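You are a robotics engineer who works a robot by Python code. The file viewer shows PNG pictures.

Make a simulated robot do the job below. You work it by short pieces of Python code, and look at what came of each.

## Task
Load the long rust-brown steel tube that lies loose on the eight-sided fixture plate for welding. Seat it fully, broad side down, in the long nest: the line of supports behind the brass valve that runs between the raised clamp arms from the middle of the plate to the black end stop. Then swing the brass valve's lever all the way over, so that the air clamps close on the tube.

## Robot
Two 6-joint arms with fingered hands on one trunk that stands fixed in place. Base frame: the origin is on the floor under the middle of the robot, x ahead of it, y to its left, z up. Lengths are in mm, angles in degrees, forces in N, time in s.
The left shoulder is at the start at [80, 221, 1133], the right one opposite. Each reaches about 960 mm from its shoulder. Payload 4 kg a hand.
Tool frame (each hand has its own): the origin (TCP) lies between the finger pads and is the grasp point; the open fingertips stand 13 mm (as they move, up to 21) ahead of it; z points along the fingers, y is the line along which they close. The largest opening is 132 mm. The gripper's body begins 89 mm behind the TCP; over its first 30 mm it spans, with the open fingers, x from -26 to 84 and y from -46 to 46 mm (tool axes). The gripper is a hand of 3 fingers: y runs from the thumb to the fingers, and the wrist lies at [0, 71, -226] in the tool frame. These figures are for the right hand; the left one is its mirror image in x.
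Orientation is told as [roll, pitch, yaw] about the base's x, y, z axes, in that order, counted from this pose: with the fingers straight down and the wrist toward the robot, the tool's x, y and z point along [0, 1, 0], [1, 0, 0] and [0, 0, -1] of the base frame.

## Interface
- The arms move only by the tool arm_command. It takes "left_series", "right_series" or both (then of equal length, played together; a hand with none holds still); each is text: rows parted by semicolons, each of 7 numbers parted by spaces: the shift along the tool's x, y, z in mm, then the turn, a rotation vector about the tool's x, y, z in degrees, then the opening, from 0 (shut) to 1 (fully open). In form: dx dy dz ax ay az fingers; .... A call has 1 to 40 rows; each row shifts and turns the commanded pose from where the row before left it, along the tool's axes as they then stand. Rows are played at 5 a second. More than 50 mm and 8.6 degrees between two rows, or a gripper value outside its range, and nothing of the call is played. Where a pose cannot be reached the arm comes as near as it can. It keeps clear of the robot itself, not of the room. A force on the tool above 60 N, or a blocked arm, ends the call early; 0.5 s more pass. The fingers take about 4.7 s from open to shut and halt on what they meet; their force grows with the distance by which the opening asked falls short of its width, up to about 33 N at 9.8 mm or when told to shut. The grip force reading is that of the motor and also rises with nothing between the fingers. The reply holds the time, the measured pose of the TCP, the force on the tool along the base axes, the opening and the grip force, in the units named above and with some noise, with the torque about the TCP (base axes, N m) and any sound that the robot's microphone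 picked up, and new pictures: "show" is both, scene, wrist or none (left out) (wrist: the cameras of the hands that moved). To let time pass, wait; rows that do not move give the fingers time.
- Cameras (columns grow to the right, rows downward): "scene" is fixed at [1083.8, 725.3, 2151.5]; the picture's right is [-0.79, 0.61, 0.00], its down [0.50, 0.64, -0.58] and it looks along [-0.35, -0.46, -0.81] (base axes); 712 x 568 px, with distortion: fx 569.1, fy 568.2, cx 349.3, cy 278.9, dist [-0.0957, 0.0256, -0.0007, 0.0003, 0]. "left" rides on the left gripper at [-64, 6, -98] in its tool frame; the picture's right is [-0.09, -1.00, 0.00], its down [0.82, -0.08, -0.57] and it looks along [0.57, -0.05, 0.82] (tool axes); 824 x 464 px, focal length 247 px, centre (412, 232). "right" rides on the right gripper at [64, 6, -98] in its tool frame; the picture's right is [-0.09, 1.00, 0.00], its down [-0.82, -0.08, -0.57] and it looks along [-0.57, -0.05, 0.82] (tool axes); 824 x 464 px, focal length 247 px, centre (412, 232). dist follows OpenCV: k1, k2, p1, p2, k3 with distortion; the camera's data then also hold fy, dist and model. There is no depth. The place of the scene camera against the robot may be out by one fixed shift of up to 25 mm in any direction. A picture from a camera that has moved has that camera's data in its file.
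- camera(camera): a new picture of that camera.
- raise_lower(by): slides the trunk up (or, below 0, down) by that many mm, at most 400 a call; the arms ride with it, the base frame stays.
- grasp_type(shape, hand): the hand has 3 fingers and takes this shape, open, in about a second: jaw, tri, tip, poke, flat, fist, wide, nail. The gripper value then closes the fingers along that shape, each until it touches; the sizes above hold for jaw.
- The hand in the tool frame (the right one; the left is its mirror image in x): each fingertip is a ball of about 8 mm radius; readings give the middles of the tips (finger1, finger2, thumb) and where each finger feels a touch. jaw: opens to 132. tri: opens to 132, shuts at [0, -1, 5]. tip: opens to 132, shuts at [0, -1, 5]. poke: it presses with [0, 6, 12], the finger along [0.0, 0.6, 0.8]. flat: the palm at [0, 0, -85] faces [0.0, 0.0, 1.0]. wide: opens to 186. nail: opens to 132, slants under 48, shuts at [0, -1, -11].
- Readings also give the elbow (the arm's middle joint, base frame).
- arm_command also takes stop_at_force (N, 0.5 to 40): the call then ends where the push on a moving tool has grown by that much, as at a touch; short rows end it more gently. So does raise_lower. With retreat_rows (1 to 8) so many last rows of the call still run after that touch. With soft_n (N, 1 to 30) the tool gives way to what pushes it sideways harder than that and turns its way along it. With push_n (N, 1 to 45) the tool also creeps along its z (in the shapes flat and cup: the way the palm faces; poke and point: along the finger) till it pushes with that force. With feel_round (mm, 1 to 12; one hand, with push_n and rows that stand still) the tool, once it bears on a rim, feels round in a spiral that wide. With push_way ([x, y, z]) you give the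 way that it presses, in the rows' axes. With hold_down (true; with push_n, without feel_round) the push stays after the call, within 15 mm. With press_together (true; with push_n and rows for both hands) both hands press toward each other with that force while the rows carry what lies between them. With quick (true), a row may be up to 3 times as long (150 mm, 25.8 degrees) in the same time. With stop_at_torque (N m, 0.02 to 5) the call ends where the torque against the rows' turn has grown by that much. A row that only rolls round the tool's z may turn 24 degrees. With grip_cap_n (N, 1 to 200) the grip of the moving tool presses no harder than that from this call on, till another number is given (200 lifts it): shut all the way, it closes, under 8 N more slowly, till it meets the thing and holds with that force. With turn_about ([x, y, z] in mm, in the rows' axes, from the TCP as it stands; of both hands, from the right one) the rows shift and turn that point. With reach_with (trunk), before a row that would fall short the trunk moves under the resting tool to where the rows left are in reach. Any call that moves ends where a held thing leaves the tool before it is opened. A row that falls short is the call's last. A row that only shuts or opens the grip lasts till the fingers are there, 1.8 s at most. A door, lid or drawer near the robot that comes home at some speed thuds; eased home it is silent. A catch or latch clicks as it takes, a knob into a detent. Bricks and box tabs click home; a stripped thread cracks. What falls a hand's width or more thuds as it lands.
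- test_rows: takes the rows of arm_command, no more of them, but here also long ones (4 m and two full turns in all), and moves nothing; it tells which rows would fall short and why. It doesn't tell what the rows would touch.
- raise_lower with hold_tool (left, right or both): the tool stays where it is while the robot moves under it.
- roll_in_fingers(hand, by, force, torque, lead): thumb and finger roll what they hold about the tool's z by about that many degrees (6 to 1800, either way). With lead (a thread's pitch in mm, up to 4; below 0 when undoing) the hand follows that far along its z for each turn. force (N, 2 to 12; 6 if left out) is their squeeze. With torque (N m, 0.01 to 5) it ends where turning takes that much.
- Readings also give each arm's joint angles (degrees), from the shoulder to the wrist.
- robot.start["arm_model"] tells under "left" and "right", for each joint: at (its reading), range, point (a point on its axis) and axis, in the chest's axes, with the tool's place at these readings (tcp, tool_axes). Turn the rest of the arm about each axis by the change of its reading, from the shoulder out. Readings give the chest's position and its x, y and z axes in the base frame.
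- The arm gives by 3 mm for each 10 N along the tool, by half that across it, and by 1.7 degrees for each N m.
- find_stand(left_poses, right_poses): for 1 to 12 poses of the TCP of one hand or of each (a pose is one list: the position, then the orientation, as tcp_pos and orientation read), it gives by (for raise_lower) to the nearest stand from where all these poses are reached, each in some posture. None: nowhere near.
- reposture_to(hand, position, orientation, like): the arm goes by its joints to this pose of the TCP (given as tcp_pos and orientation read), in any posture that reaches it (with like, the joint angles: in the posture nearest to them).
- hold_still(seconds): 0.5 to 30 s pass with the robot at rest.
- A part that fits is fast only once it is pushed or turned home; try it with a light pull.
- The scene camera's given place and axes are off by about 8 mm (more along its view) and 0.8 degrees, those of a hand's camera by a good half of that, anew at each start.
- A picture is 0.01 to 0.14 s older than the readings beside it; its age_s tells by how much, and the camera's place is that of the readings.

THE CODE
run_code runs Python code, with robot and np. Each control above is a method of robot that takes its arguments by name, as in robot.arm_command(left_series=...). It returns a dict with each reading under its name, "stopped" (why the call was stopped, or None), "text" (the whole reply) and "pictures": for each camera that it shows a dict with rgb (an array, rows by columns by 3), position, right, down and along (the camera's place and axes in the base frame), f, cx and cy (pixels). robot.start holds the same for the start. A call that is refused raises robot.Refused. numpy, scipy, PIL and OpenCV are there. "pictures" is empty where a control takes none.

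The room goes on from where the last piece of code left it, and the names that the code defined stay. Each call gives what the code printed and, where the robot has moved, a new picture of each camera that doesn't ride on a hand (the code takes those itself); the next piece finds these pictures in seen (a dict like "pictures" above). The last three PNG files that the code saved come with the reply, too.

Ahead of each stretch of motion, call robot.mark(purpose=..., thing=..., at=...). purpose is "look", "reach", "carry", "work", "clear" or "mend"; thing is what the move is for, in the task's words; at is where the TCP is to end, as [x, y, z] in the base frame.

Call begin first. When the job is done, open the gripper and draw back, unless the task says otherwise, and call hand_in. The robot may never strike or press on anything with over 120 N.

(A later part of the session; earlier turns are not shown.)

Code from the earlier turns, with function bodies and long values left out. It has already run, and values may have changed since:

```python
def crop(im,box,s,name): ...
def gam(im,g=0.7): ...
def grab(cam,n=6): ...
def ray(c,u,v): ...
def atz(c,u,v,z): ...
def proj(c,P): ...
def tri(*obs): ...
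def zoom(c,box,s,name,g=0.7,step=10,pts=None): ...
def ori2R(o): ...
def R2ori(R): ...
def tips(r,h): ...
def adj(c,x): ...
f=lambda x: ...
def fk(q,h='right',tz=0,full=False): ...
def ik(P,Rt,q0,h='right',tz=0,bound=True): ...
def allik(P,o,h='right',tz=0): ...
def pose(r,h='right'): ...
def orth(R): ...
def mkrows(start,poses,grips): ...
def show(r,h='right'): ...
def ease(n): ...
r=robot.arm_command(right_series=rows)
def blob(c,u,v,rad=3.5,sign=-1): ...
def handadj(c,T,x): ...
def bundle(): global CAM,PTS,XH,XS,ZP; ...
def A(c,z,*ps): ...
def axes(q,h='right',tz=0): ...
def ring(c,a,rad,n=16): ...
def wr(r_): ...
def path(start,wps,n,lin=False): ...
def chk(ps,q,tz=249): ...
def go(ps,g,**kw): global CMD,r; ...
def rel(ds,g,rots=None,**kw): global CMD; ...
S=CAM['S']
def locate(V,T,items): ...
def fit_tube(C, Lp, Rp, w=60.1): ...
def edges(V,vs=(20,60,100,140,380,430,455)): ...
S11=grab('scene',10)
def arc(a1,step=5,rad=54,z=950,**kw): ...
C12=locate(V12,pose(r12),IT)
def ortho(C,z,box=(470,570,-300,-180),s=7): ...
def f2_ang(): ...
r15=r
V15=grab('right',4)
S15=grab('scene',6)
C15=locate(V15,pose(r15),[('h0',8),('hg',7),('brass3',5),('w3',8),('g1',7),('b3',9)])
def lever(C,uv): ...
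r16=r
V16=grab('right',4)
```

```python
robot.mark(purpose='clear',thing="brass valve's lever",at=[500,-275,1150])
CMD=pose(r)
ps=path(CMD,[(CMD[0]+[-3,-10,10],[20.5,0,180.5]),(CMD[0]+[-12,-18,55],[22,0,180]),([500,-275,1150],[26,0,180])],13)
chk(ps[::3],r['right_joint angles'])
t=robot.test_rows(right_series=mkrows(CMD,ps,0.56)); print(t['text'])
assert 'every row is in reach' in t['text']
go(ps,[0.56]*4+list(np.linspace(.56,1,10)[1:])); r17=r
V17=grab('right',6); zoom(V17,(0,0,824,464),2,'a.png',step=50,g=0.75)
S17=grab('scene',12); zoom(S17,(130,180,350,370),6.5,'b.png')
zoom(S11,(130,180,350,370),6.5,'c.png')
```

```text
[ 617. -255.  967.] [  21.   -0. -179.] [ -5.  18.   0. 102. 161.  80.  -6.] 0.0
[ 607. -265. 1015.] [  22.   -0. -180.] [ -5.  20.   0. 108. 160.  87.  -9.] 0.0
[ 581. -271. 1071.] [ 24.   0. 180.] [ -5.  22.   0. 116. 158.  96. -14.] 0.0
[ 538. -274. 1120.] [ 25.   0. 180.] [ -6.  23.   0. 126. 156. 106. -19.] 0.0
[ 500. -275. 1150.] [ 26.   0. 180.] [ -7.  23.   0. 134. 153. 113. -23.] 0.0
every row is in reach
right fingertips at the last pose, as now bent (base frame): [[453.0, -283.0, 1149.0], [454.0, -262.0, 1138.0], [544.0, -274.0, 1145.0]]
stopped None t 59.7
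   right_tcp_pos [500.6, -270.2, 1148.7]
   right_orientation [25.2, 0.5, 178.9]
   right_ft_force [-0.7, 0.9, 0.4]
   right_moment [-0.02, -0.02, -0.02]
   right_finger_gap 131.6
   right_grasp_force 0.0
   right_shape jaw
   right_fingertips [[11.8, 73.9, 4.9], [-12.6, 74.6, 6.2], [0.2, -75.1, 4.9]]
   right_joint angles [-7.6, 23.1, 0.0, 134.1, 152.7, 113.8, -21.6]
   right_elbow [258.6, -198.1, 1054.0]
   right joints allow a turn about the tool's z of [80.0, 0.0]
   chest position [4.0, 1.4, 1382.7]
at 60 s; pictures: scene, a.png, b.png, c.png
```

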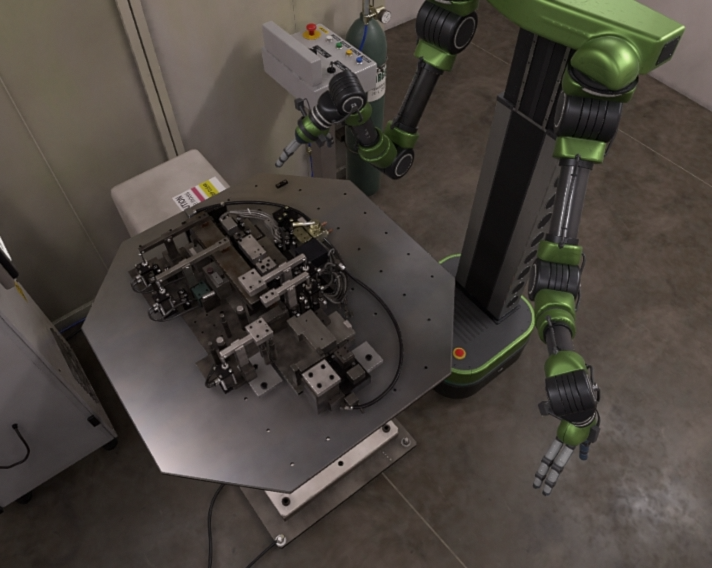

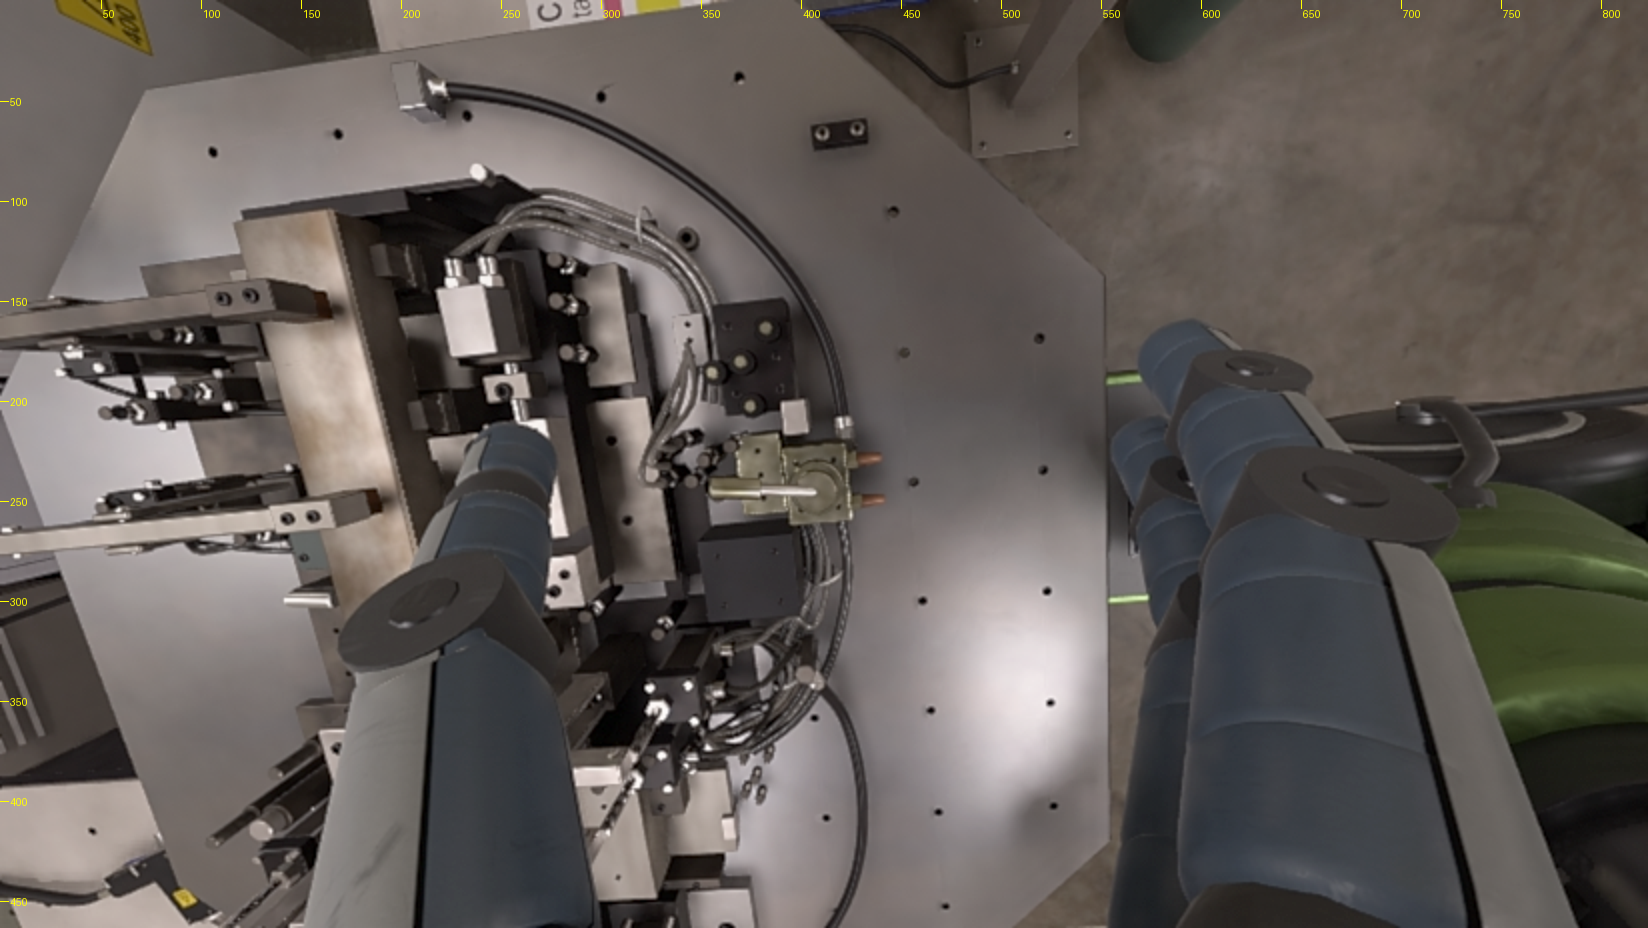

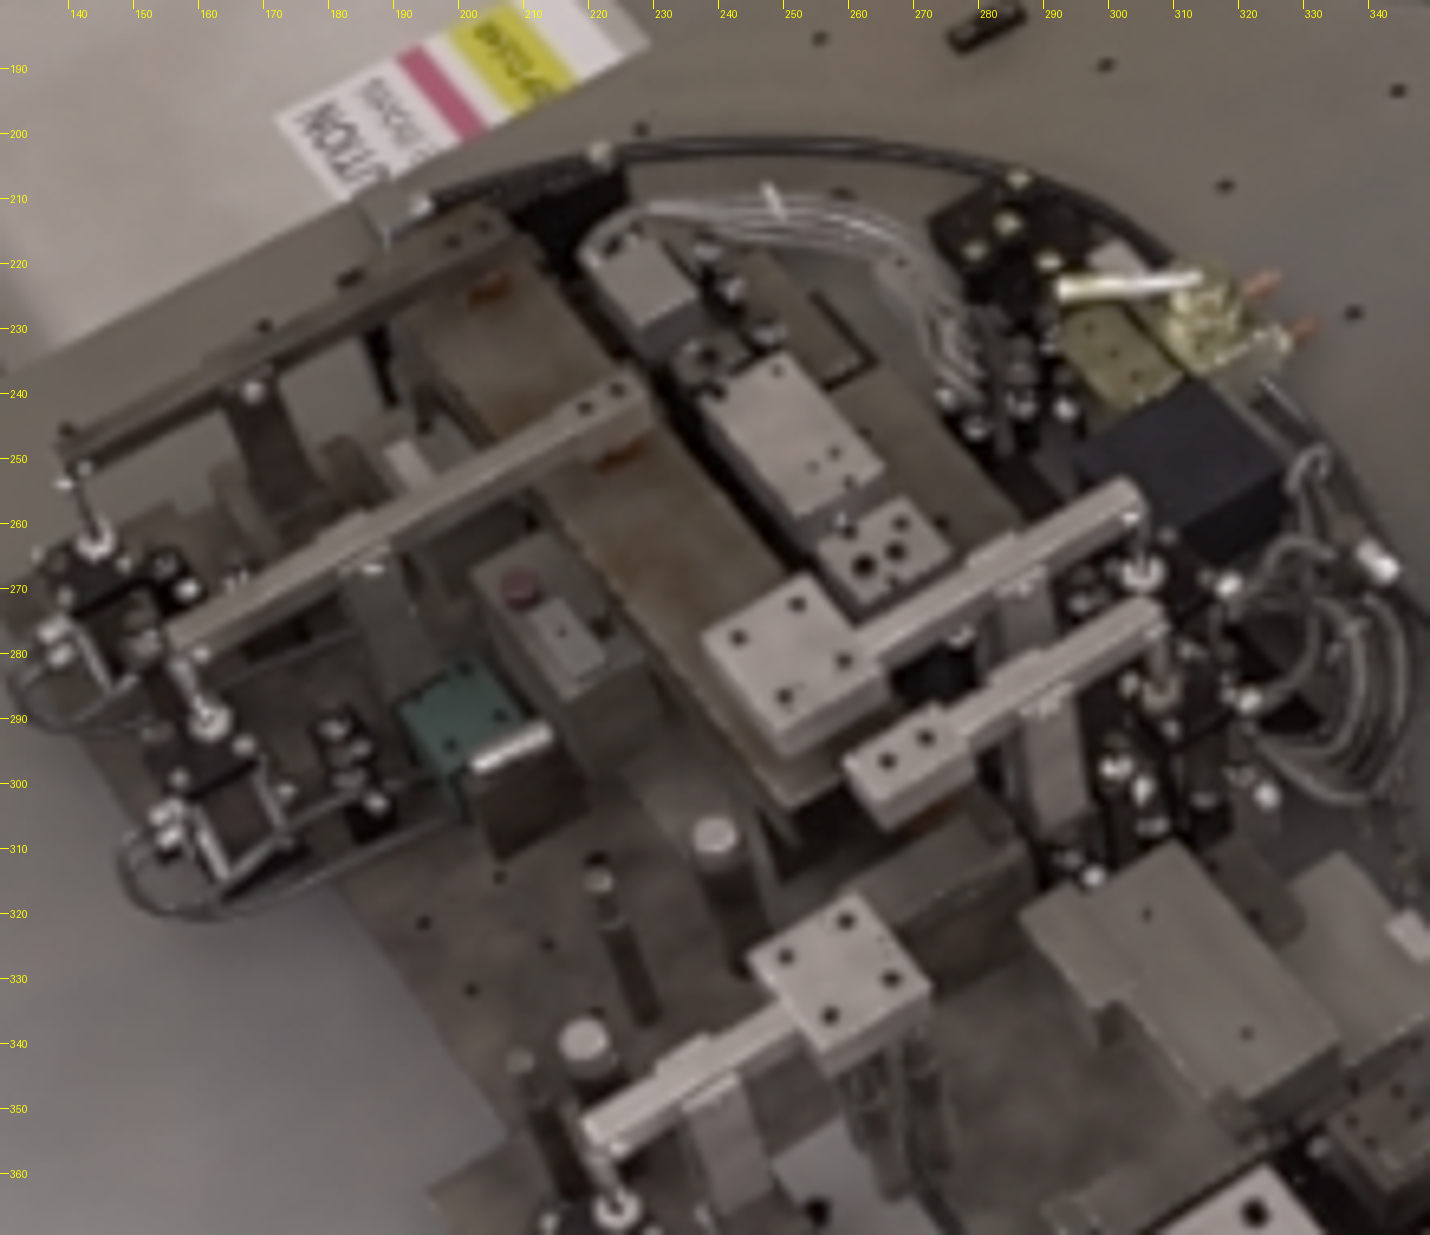

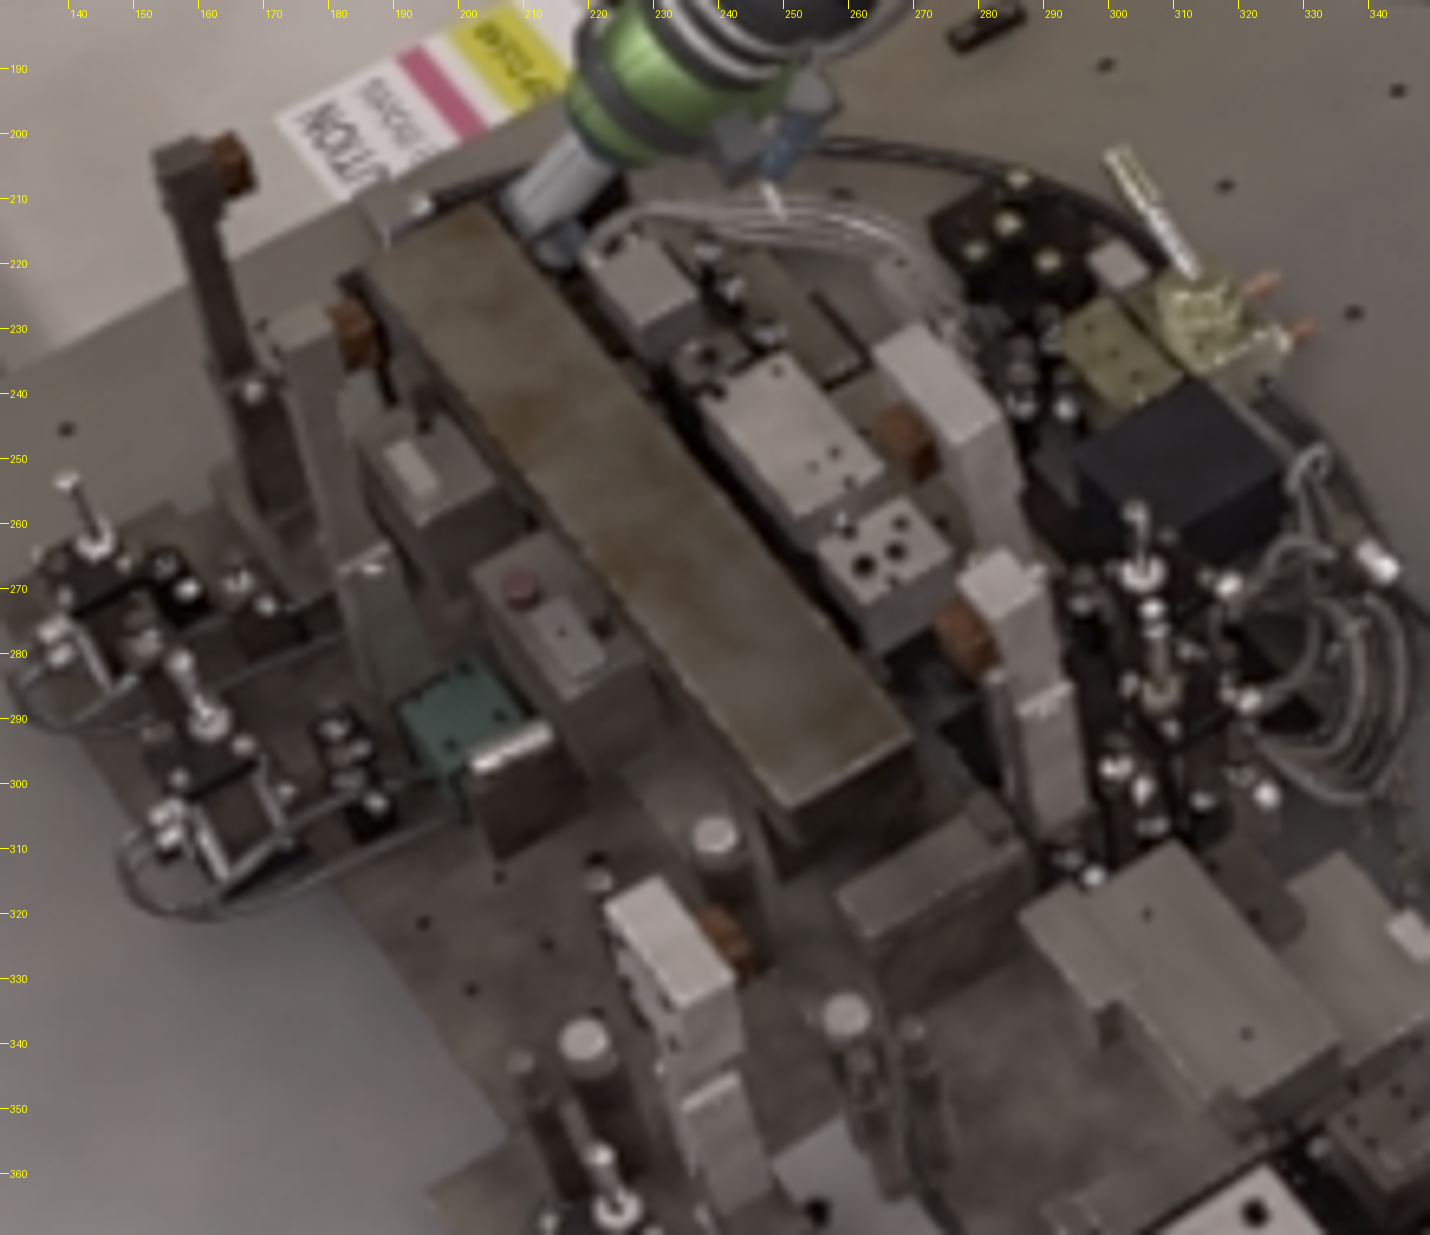

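```python
C17=locate(V17,pose(r17),[('h1',4),('h2',4),('h3',4),('h5',4),('h7',4),('h10',3.5),('g1',4)])
print(lever(C17,(354.5,244.3)),A(C17,983.5,(117,111.5),(164.5,104.3)))
```

```text
cam corr [-0.02 -0.11 -0.02  0.1   0.02  0.03] res [0.2 0.1 0.1 0.2 0.1 0.1 0.4]
(array([ 586.9, -225.2,  957. ]), np.float64(-9.6), np.float64(65.5)) [[819.3, -401.9, 983.5], [763.4, -402.7, 983.5]]
at 60 s; pictures: none, as the robot has not moved
```

Request:
hand_in()

```text
Handed in.
```

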